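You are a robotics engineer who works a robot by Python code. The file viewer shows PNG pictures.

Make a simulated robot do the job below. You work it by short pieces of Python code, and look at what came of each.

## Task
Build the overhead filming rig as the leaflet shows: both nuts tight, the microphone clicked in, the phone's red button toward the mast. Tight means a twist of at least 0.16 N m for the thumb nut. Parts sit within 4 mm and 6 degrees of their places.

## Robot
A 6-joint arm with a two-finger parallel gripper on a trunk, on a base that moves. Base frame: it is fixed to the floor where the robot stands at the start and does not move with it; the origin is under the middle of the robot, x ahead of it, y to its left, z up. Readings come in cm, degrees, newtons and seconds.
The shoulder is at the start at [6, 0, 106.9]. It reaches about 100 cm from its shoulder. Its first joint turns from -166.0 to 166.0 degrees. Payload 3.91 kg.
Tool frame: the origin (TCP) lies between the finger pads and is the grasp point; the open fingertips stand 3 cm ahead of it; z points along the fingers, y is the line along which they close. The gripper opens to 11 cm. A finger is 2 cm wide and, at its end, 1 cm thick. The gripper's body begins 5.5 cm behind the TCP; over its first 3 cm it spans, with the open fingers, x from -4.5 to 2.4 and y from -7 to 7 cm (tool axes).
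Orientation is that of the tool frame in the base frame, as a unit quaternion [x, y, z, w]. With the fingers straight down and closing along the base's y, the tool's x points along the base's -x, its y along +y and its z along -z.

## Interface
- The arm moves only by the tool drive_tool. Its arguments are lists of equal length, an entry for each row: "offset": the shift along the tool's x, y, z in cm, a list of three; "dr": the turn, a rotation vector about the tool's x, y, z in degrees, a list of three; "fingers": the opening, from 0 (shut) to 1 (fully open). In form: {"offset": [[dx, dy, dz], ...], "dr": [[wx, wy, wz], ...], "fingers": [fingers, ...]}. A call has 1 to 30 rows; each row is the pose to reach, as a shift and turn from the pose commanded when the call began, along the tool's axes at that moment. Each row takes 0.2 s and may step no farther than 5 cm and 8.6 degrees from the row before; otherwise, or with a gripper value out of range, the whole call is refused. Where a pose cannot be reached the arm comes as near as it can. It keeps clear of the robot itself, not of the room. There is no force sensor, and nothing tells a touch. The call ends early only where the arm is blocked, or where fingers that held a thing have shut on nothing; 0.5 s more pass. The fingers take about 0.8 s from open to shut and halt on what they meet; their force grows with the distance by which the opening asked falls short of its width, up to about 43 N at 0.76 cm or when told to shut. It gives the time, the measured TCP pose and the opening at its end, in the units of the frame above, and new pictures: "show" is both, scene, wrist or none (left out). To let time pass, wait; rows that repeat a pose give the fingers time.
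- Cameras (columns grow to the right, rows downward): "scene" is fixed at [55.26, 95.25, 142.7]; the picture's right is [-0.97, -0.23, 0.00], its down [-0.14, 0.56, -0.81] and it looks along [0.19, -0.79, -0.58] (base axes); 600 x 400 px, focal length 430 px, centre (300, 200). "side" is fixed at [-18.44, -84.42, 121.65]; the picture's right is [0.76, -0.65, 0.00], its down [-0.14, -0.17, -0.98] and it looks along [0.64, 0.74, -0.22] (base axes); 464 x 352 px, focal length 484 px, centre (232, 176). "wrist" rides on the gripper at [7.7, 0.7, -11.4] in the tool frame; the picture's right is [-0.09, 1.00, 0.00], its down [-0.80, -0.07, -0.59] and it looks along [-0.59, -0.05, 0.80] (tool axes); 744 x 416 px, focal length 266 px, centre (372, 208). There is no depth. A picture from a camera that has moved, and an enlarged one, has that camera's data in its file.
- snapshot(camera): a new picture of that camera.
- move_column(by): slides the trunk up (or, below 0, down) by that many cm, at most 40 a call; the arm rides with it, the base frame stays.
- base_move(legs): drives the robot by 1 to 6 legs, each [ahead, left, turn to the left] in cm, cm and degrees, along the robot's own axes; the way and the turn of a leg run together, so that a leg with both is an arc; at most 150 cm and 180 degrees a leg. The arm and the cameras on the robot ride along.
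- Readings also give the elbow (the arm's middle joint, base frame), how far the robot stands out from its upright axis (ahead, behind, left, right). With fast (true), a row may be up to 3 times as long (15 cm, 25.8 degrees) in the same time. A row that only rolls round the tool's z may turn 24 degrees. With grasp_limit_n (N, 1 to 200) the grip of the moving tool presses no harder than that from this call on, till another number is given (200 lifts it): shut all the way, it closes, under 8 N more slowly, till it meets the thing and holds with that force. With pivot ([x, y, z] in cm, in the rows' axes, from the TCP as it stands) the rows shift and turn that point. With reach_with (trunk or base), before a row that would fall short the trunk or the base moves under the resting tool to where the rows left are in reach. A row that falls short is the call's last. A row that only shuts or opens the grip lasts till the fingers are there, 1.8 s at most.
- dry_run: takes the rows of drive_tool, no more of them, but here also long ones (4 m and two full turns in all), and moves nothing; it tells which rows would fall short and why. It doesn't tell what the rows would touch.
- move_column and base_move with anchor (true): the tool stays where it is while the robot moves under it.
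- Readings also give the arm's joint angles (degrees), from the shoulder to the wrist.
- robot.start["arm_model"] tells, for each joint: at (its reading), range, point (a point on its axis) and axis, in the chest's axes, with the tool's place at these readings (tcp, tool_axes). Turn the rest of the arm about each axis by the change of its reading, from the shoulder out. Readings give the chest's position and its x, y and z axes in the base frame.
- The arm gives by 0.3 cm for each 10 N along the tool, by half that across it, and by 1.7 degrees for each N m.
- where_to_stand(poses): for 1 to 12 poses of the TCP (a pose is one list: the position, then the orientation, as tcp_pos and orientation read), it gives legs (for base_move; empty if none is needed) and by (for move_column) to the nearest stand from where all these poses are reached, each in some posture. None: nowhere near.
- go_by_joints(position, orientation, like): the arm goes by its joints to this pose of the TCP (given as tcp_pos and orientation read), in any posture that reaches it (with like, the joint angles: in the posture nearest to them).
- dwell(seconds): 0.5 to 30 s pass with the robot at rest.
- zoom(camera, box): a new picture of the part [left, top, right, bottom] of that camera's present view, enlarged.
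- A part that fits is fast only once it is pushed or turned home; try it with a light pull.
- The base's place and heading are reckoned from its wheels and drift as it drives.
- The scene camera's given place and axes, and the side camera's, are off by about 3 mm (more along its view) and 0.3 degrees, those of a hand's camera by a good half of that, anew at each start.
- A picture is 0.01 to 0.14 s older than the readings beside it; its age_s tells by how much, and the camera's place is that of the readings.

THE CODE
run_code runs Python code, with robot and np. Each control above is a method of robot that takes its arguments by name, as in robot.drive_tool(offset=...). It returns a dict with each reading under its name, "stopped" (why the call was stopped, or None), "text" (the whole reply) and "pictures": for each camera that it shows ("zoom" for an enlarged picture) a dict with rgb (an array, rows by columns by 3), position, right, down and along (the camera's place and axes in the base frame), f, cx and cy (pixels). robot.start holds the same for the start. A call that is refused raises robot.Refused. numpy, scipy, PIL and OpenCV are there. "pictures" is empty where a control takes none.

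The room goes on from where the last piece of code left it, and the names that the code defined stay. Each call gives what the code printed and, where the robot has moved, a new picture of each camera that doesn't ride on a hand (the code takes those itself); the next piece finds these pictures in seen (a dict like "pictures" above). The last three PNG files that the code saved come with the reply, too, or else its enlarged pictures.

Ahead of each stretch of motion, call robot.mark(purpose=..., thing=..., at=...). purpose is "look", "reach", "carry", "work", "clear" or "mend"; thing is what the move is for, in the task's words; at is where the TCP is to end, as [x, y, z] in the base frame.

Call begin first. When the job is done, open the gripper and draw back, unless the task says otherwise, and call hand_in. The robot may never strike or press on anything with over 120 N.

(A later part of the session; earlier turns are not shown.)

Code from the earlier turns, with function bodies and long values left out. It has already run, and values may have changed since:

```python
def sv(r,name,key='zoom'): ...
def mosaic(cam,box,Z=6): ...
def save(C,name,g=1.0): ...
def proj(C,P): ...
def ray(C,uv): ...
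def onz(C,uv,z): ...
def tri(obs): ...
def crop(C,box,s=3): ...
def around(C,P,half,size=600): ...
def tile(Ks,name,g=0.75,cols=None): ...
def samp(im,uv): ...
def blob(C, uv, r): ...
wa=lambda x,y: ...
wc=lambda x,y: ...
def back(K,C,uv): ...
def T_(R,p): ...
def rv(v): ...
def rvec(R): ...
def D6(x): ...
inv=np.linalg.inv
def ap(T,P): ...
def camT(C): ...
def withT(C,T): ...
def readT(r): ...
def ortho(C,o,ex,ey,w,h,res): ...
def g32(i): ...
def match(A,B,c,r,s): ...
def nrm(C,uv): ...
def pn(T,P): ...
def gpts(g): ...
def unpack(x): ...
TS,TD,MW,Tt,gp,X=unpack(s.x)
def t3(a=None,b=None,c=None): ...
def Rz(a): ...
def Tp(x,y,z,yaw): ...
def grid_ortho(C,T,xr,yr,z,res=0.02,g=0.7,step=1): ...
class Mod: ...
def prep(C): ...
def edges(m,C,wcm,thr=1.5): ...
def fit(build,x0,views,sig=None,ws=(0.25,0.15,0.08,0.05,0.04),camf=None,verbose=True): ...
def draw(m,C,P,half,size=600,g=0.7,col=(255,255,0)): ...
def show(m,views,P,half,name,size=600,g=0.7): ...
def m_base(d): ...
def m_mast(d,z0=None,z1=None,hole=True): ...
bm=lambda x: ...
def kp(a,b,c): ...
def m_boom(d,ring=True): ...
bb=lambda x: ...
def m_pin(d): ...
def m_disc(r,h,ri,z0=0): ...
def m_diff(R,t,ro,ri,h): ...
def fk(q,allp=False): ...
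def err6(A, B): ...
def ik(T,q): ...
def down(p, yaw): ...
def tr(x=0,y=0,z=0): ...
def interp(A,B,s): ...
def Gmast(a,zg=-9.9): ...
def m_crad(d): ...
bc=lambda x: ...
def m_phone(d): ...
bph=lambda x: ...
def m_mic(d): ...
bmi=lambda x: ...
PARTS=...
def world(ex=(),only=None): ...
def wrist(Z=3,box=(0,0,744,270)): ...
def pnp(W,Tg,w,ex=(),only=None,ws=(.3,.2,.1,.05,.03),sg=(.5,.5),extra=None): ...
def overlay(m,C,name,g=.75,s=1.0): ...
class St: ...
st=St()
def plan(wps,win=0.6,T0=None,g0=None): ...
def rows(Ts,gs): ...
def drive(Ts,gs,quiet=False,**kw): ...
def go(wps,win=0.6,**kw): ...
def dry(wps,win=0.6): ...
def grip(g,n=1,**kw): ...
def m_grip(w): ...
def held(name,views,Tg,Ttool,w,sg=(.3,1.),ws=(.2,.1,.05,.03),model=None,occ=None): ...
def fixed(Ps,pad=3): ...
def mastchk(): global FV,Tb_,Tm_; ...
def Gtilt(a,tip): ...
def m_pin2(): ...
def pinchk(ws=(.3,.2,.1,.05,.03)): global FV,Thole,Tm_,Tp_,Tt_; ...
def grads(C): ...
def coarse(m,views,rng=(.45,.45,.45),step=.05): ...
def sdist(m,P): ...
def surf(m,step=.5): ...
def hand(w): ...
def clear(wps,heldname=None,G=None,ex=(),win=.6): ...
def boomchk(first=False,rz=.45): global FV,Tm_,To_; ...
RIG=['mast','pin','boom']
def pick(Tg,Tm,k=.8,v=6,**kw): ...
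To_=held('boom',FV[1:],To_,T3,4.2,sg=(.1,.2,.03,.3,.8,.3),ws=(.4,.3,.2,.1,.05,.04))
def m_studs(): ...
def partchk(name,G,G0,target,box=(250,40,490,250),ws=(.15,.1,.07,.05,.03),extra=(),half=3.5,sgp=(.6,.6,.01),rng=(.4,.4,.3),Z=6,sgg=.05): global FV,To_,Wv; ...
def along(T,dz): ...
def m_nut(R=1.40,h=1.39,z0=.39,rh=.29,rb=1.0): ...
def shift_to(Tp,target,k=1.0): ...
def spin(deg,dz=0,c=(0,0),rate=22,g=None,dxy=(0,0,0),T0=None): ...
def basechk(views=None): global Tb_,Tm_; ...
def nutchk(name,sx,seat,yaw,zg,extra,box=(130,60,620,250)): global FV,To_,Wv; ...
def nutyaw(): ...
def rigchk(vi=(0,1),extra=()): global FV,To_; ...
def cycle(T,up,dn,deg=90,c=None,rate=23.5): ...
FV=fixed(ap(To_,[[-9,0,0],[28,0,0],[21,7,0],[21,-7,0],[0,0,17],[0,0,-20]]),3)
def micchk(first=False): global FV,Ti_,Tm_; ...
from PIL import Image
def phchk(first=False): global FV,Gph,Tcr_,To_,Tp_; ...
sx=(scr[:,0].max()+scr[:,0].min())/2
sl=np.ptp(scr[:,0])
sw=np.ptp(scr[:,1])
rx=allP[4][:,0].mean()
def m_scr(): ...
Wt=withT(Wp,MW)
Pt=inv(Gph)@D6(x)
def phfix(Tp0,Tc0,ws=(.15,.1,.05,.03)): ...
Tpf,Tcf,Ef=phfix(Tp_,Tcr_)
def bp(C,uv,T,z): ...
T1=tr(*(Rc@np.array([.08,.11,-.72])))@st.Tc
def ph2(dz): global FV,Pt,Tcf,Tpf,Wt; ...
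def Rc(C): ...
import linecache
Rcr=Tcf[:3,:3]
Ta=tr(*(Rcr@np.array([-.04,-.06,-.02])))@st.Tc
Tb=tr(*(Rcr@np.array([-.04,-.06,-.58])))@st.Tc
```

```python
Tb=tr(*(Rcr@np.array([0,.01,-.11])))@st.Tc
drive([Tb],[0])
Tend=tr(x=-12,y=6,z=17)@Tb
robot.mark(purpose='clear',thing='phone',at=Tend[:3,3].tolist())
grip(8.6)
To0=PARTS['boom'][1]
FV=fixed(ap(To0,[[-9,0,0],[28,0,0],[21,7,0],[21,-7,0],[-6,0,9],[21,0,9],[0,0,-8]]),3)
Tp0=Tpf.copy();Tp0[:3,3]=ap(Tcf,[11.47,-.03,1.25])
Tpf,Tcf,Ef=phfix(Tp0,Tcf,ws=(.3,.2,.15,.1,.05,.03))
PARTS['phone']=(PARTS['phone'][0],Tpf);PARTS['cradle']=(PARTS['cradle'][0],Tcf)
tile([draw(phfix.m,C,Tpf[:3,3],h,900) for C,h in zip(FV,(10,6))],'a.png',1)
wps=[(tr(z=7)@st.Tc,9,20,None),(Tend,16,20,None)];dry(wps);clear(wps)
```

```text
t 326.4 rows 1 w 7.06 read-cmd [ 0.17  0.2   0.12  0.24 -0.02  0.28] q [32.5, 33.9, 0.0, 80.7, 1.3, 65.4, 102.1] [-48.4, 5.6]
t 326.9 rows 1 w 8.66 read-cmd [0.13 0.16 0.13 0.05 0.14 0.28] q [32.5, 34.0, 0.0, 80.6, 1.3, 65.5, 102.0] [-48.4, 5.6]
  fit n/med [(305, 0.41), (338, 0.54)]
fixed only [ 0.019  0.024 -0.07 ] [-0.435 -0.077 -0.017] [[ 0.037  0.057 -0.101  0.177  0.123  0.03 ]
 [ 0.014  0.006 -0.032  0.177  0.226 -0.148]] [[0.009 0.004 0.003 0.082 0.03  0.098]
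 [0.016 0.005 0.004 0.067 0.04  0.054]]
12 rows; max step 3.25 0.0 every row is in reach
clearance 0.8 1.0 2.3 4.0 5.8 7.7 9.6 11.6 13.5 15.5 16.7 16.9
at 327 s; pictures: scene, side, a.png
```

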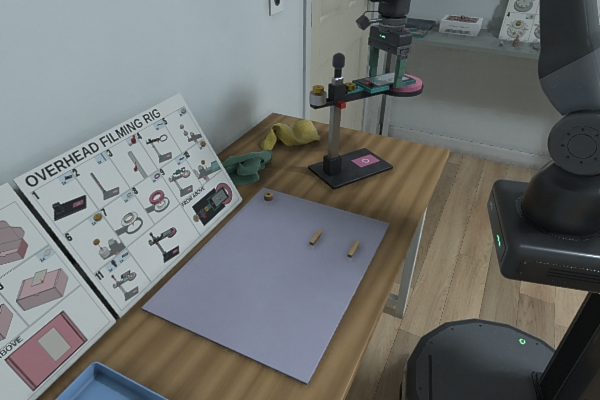

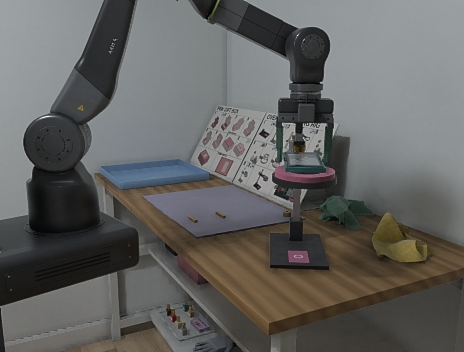

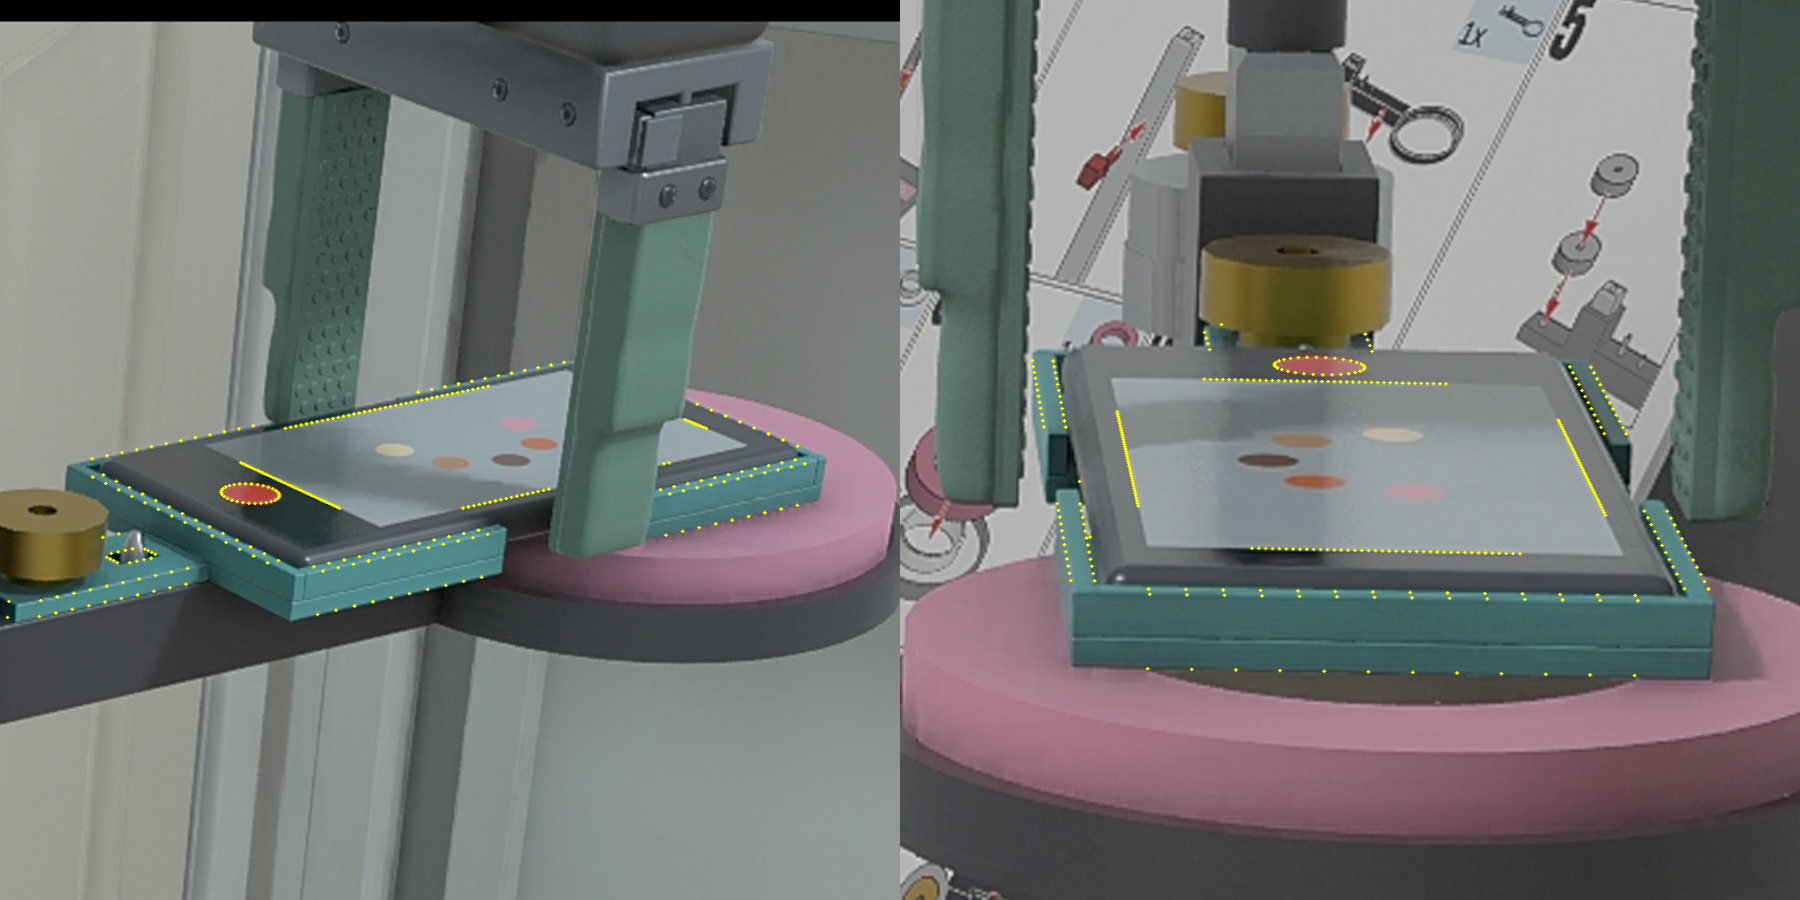

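```python
go(wps)
if 'phone' not in RIG: RIG.append('phone')
rigchk((0,1),['pink','nutB','nutA','cradle','phone','w1','w2','mic'])
FV=fixed(ap(To_,[[-10,0,0],[29,0,0],[21,7,0],[21,-7,0],[0,0,15],[21,0,9],[-4,0,-22],[20,7,-22],[20,-7,-22]]),4)
g=lambda C:(255*(C['rgb']/255.)**.75).astype(np.uint8)
Image.fromarray(g(FV[0])).save('a.png');Image.fromarray(g(FV[1])).save('b.png')
Image.fromarray(robot.snapshot(camera='wrist')['pictures']['wrist']['rgb']).resize((1488,832)).save('c.png')
for k in RIG:
    E=inv(To_)@PARTS[k][1];print(k,E[:3,3],rvec(E[:3,:3]))
```

```text
t 330.2 rows 12 w 8.66 read-cmd [ 0.17  0.34  0.04  0.13 -0.07  0.18] q [34.4, 9.0, 0.0, 84.8, 1.2, 86.2, 100.6] [-48.4, 5.6]
  fit n/med [(1010, 0.73), (827, 0.85)]
boom [ 0.158 -0.025 15.519] [-0.081  1.178  0.064]
mast [ 0.04   0.044 -0.23 ] [ 0.202 -0.562  0.244]
pin [-0.088 -0.817 -0.244] [-0.897 -0.875 90.337]
boom [ 0. -0. -0.] [-0.  0.  0.]
w1 [-5.6  -0.    1.18] [-0.  0. -0.]
w2 [-5.6  -0.    2.38] [ 0.  0. -0.]
nutA [-5.604 -0.026  3.609] [ 0.033 -0.05  79.044]
diff [21.031  0.059  0.297] [-0.026 -0.05  -0.   ]
pink [21.002 -0.032  0.596] [  0.105  -0.005 -80.   ]
cradle [ 3.956 -0.058  2.283] [0.363 0.228 0.327]
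nutB [3.952 0.028 2.643] [ -0.043   0.054 -15.781]
mic [-0.024  0.022  6.498] [ 0.018 -0.742 -0.097]
phone [15.449  0.024  3.417] [-0.072  0.15   0.311]
at 330 s; pictures: scene, side, a.png, b.png, c.png
```

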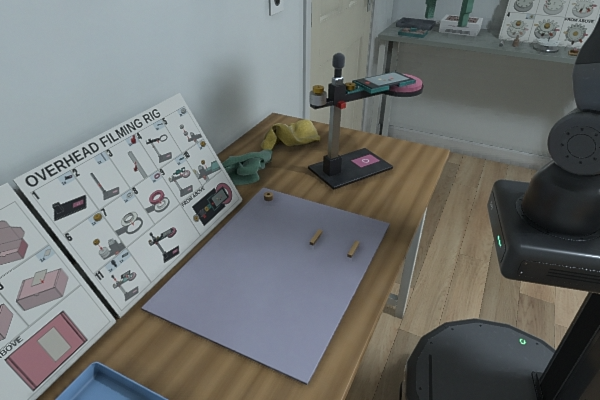

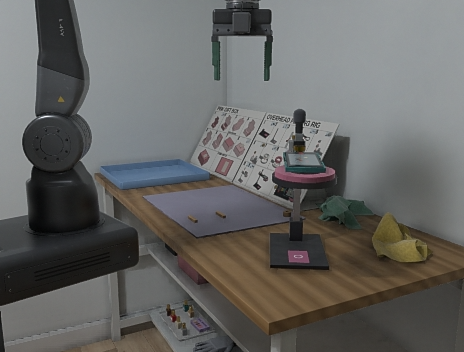

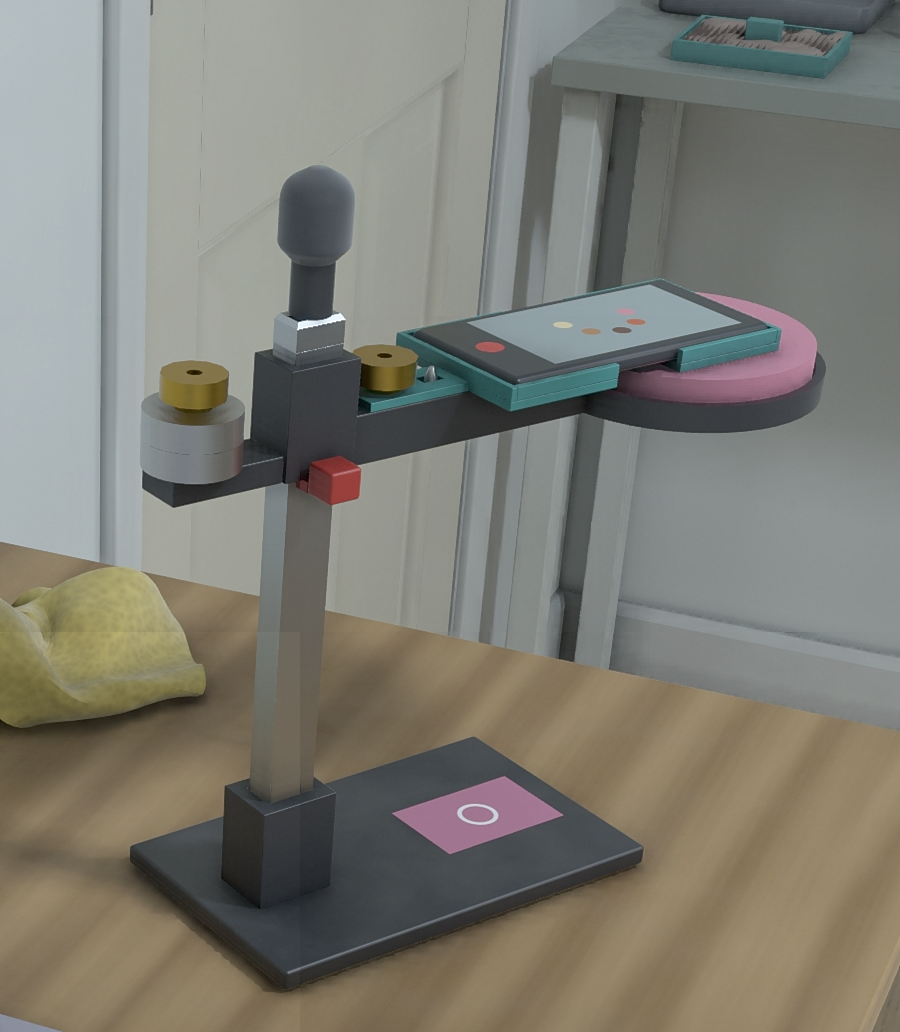

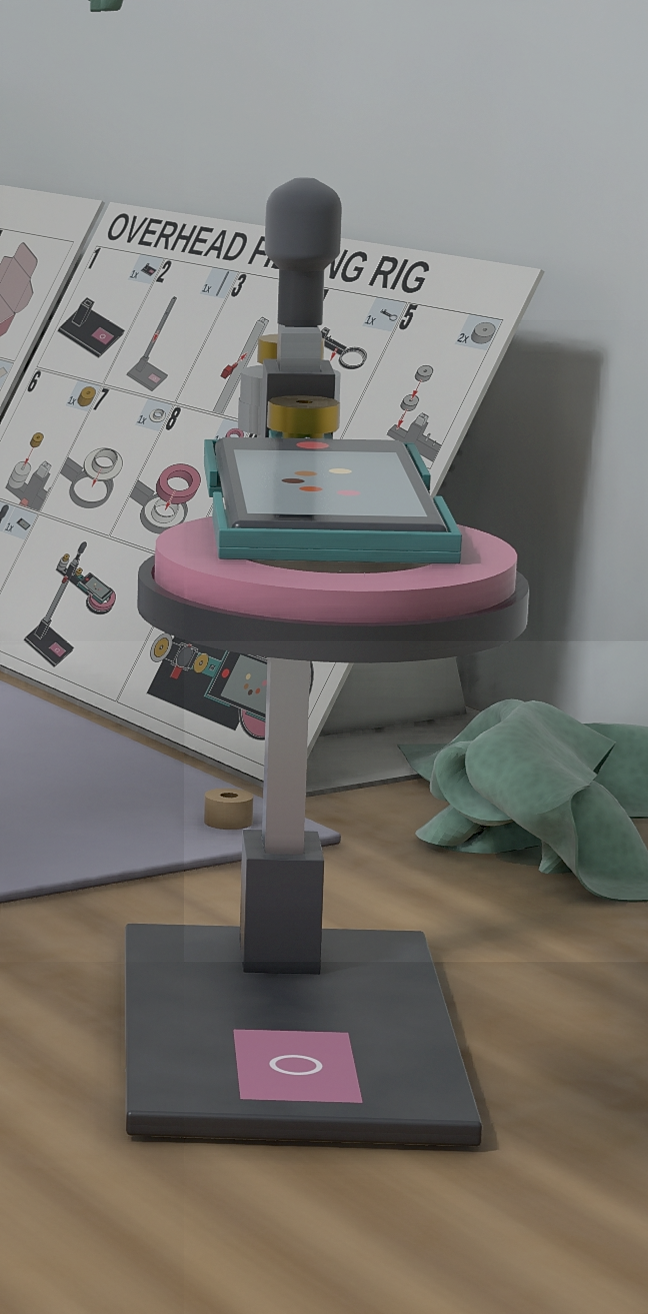

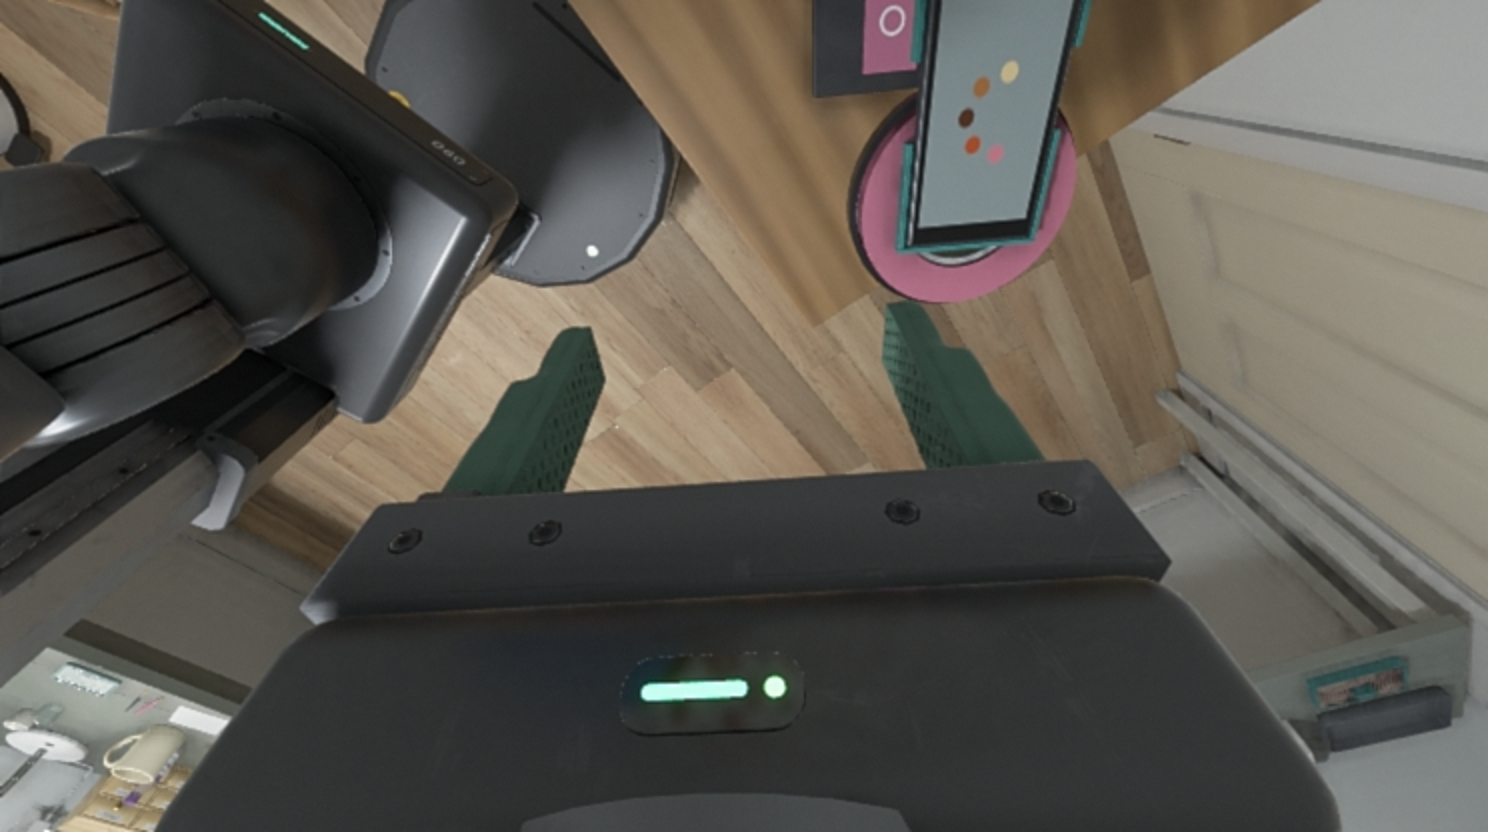

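```python
FV=fixed(ap(To_,[[-10,0,0],[8,0,0],[0,0,14],[0,-5,-3],[0,5,-3]]),3)
ms=Mod()
for k in('pin','nutA','nutB','mic'):
    T=held(k,FV,PARTS[k][1],st.Tc,8.6,sg=(.15,.15,.15,.5,.5,.3),occ=world(ex=(k,)));ms=ms+PARTS[k][0].at(T)
    print(k,(inv(To_)@T)[:3,3])
show(ms+world(only=('boom','mast','w1','w2','cradle','phone','pink')).solids(),FV[:1],ap(To_,[0,-1,2]),7,'a.png',1000)
z=robot.zoom(camera='scene',box=[200,135,235,175])['pictures']['zoom']['rgb'];Image.fromarray((255*(z/255.)**.7).astype(np.uint8)).resize((z.shape[1]*2,z.shape[0]*2)).save('b.png')
```

```text
fit n/med [(42, 1.05), (0, 0)]
  held pin [-0.046 -0.072  0.011 -0.077  0.143  0.039] [0.11  0.084 0.06  0.461 0.407 0.281]
pin [-0.016 -0.862 -0.232]
  fit n/med [(81, 0.23), (26, 0.77)]
  held nutA [ 0.015  0.017  0.002 -0.012  0.016  0.002] [0.015 0.012 0.006 0.283 0.244 0.298]
nutA [-5.617 -0.008  3.611]
  fit n/med [(72, 0.39), (82, 0.36)]
  held nutB [ 0.055 -0.002 -0.002 -0.034  0.005 -0.004] [0.012 0.011 0.004 0.22  0.228 0.298]
nutB [4.004 0.011 2.641]
  fit n/med [(64, 0.45), (63, 0.62)]
  held mic [-0.007 -0.018  0.001 -0.03   0.125 -0.   ] [0.012 0.01  0.011 0.18  0.25  0.3  ]
mic [-0.031  0.004  6.499]
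at 330 s; pictures: a.png, b.png
```

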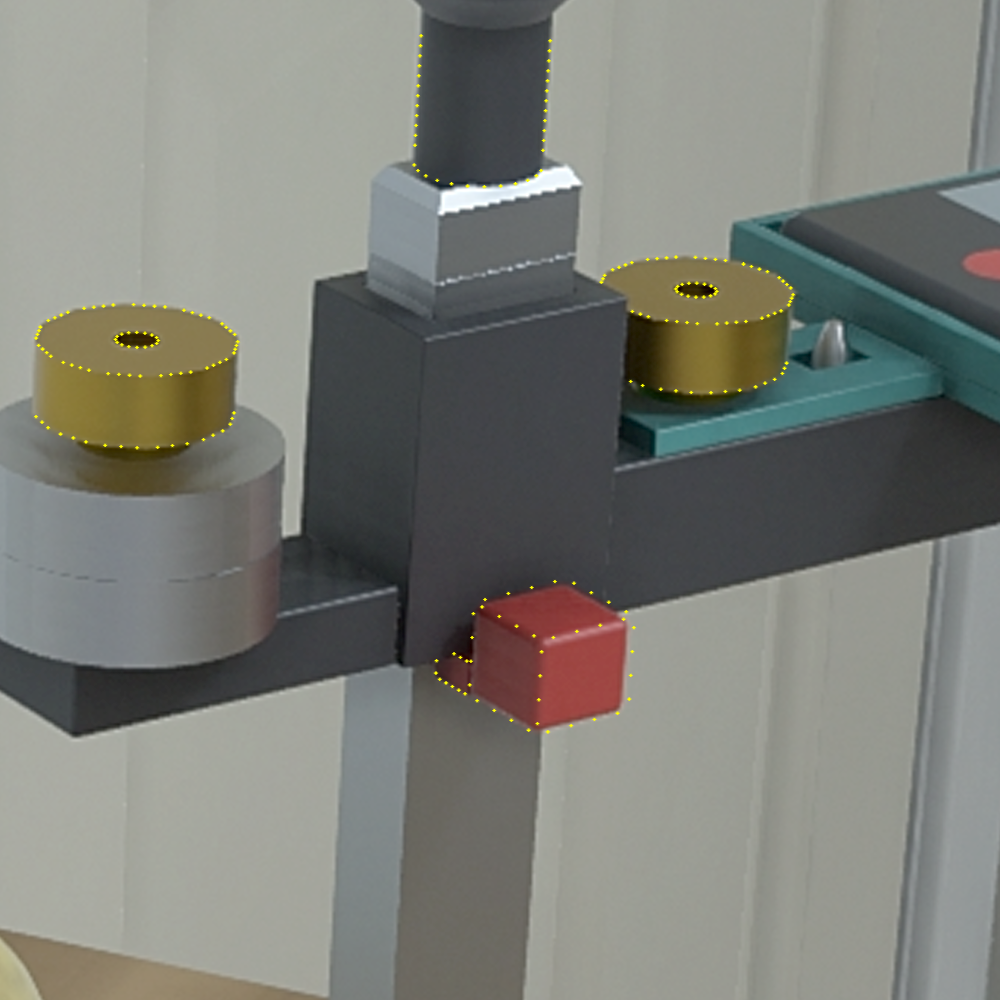

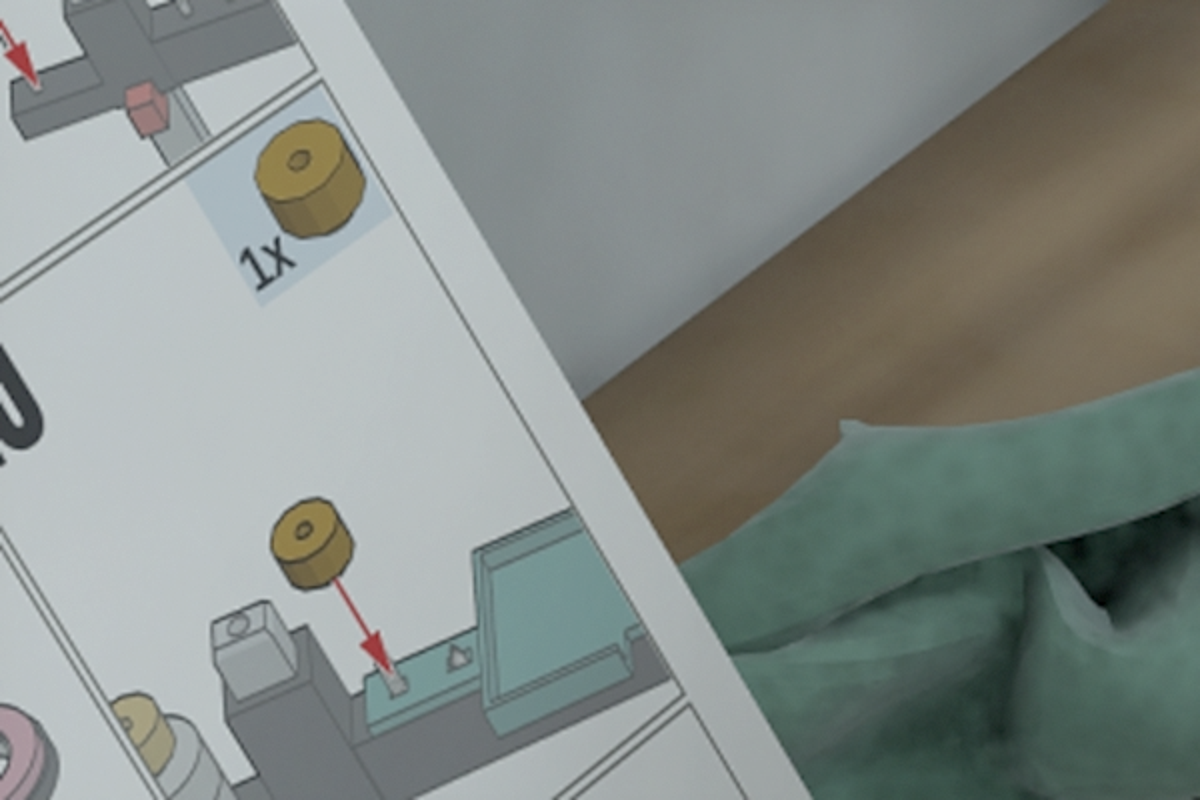

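Request:
hand_in()

```text
Handed in.
```

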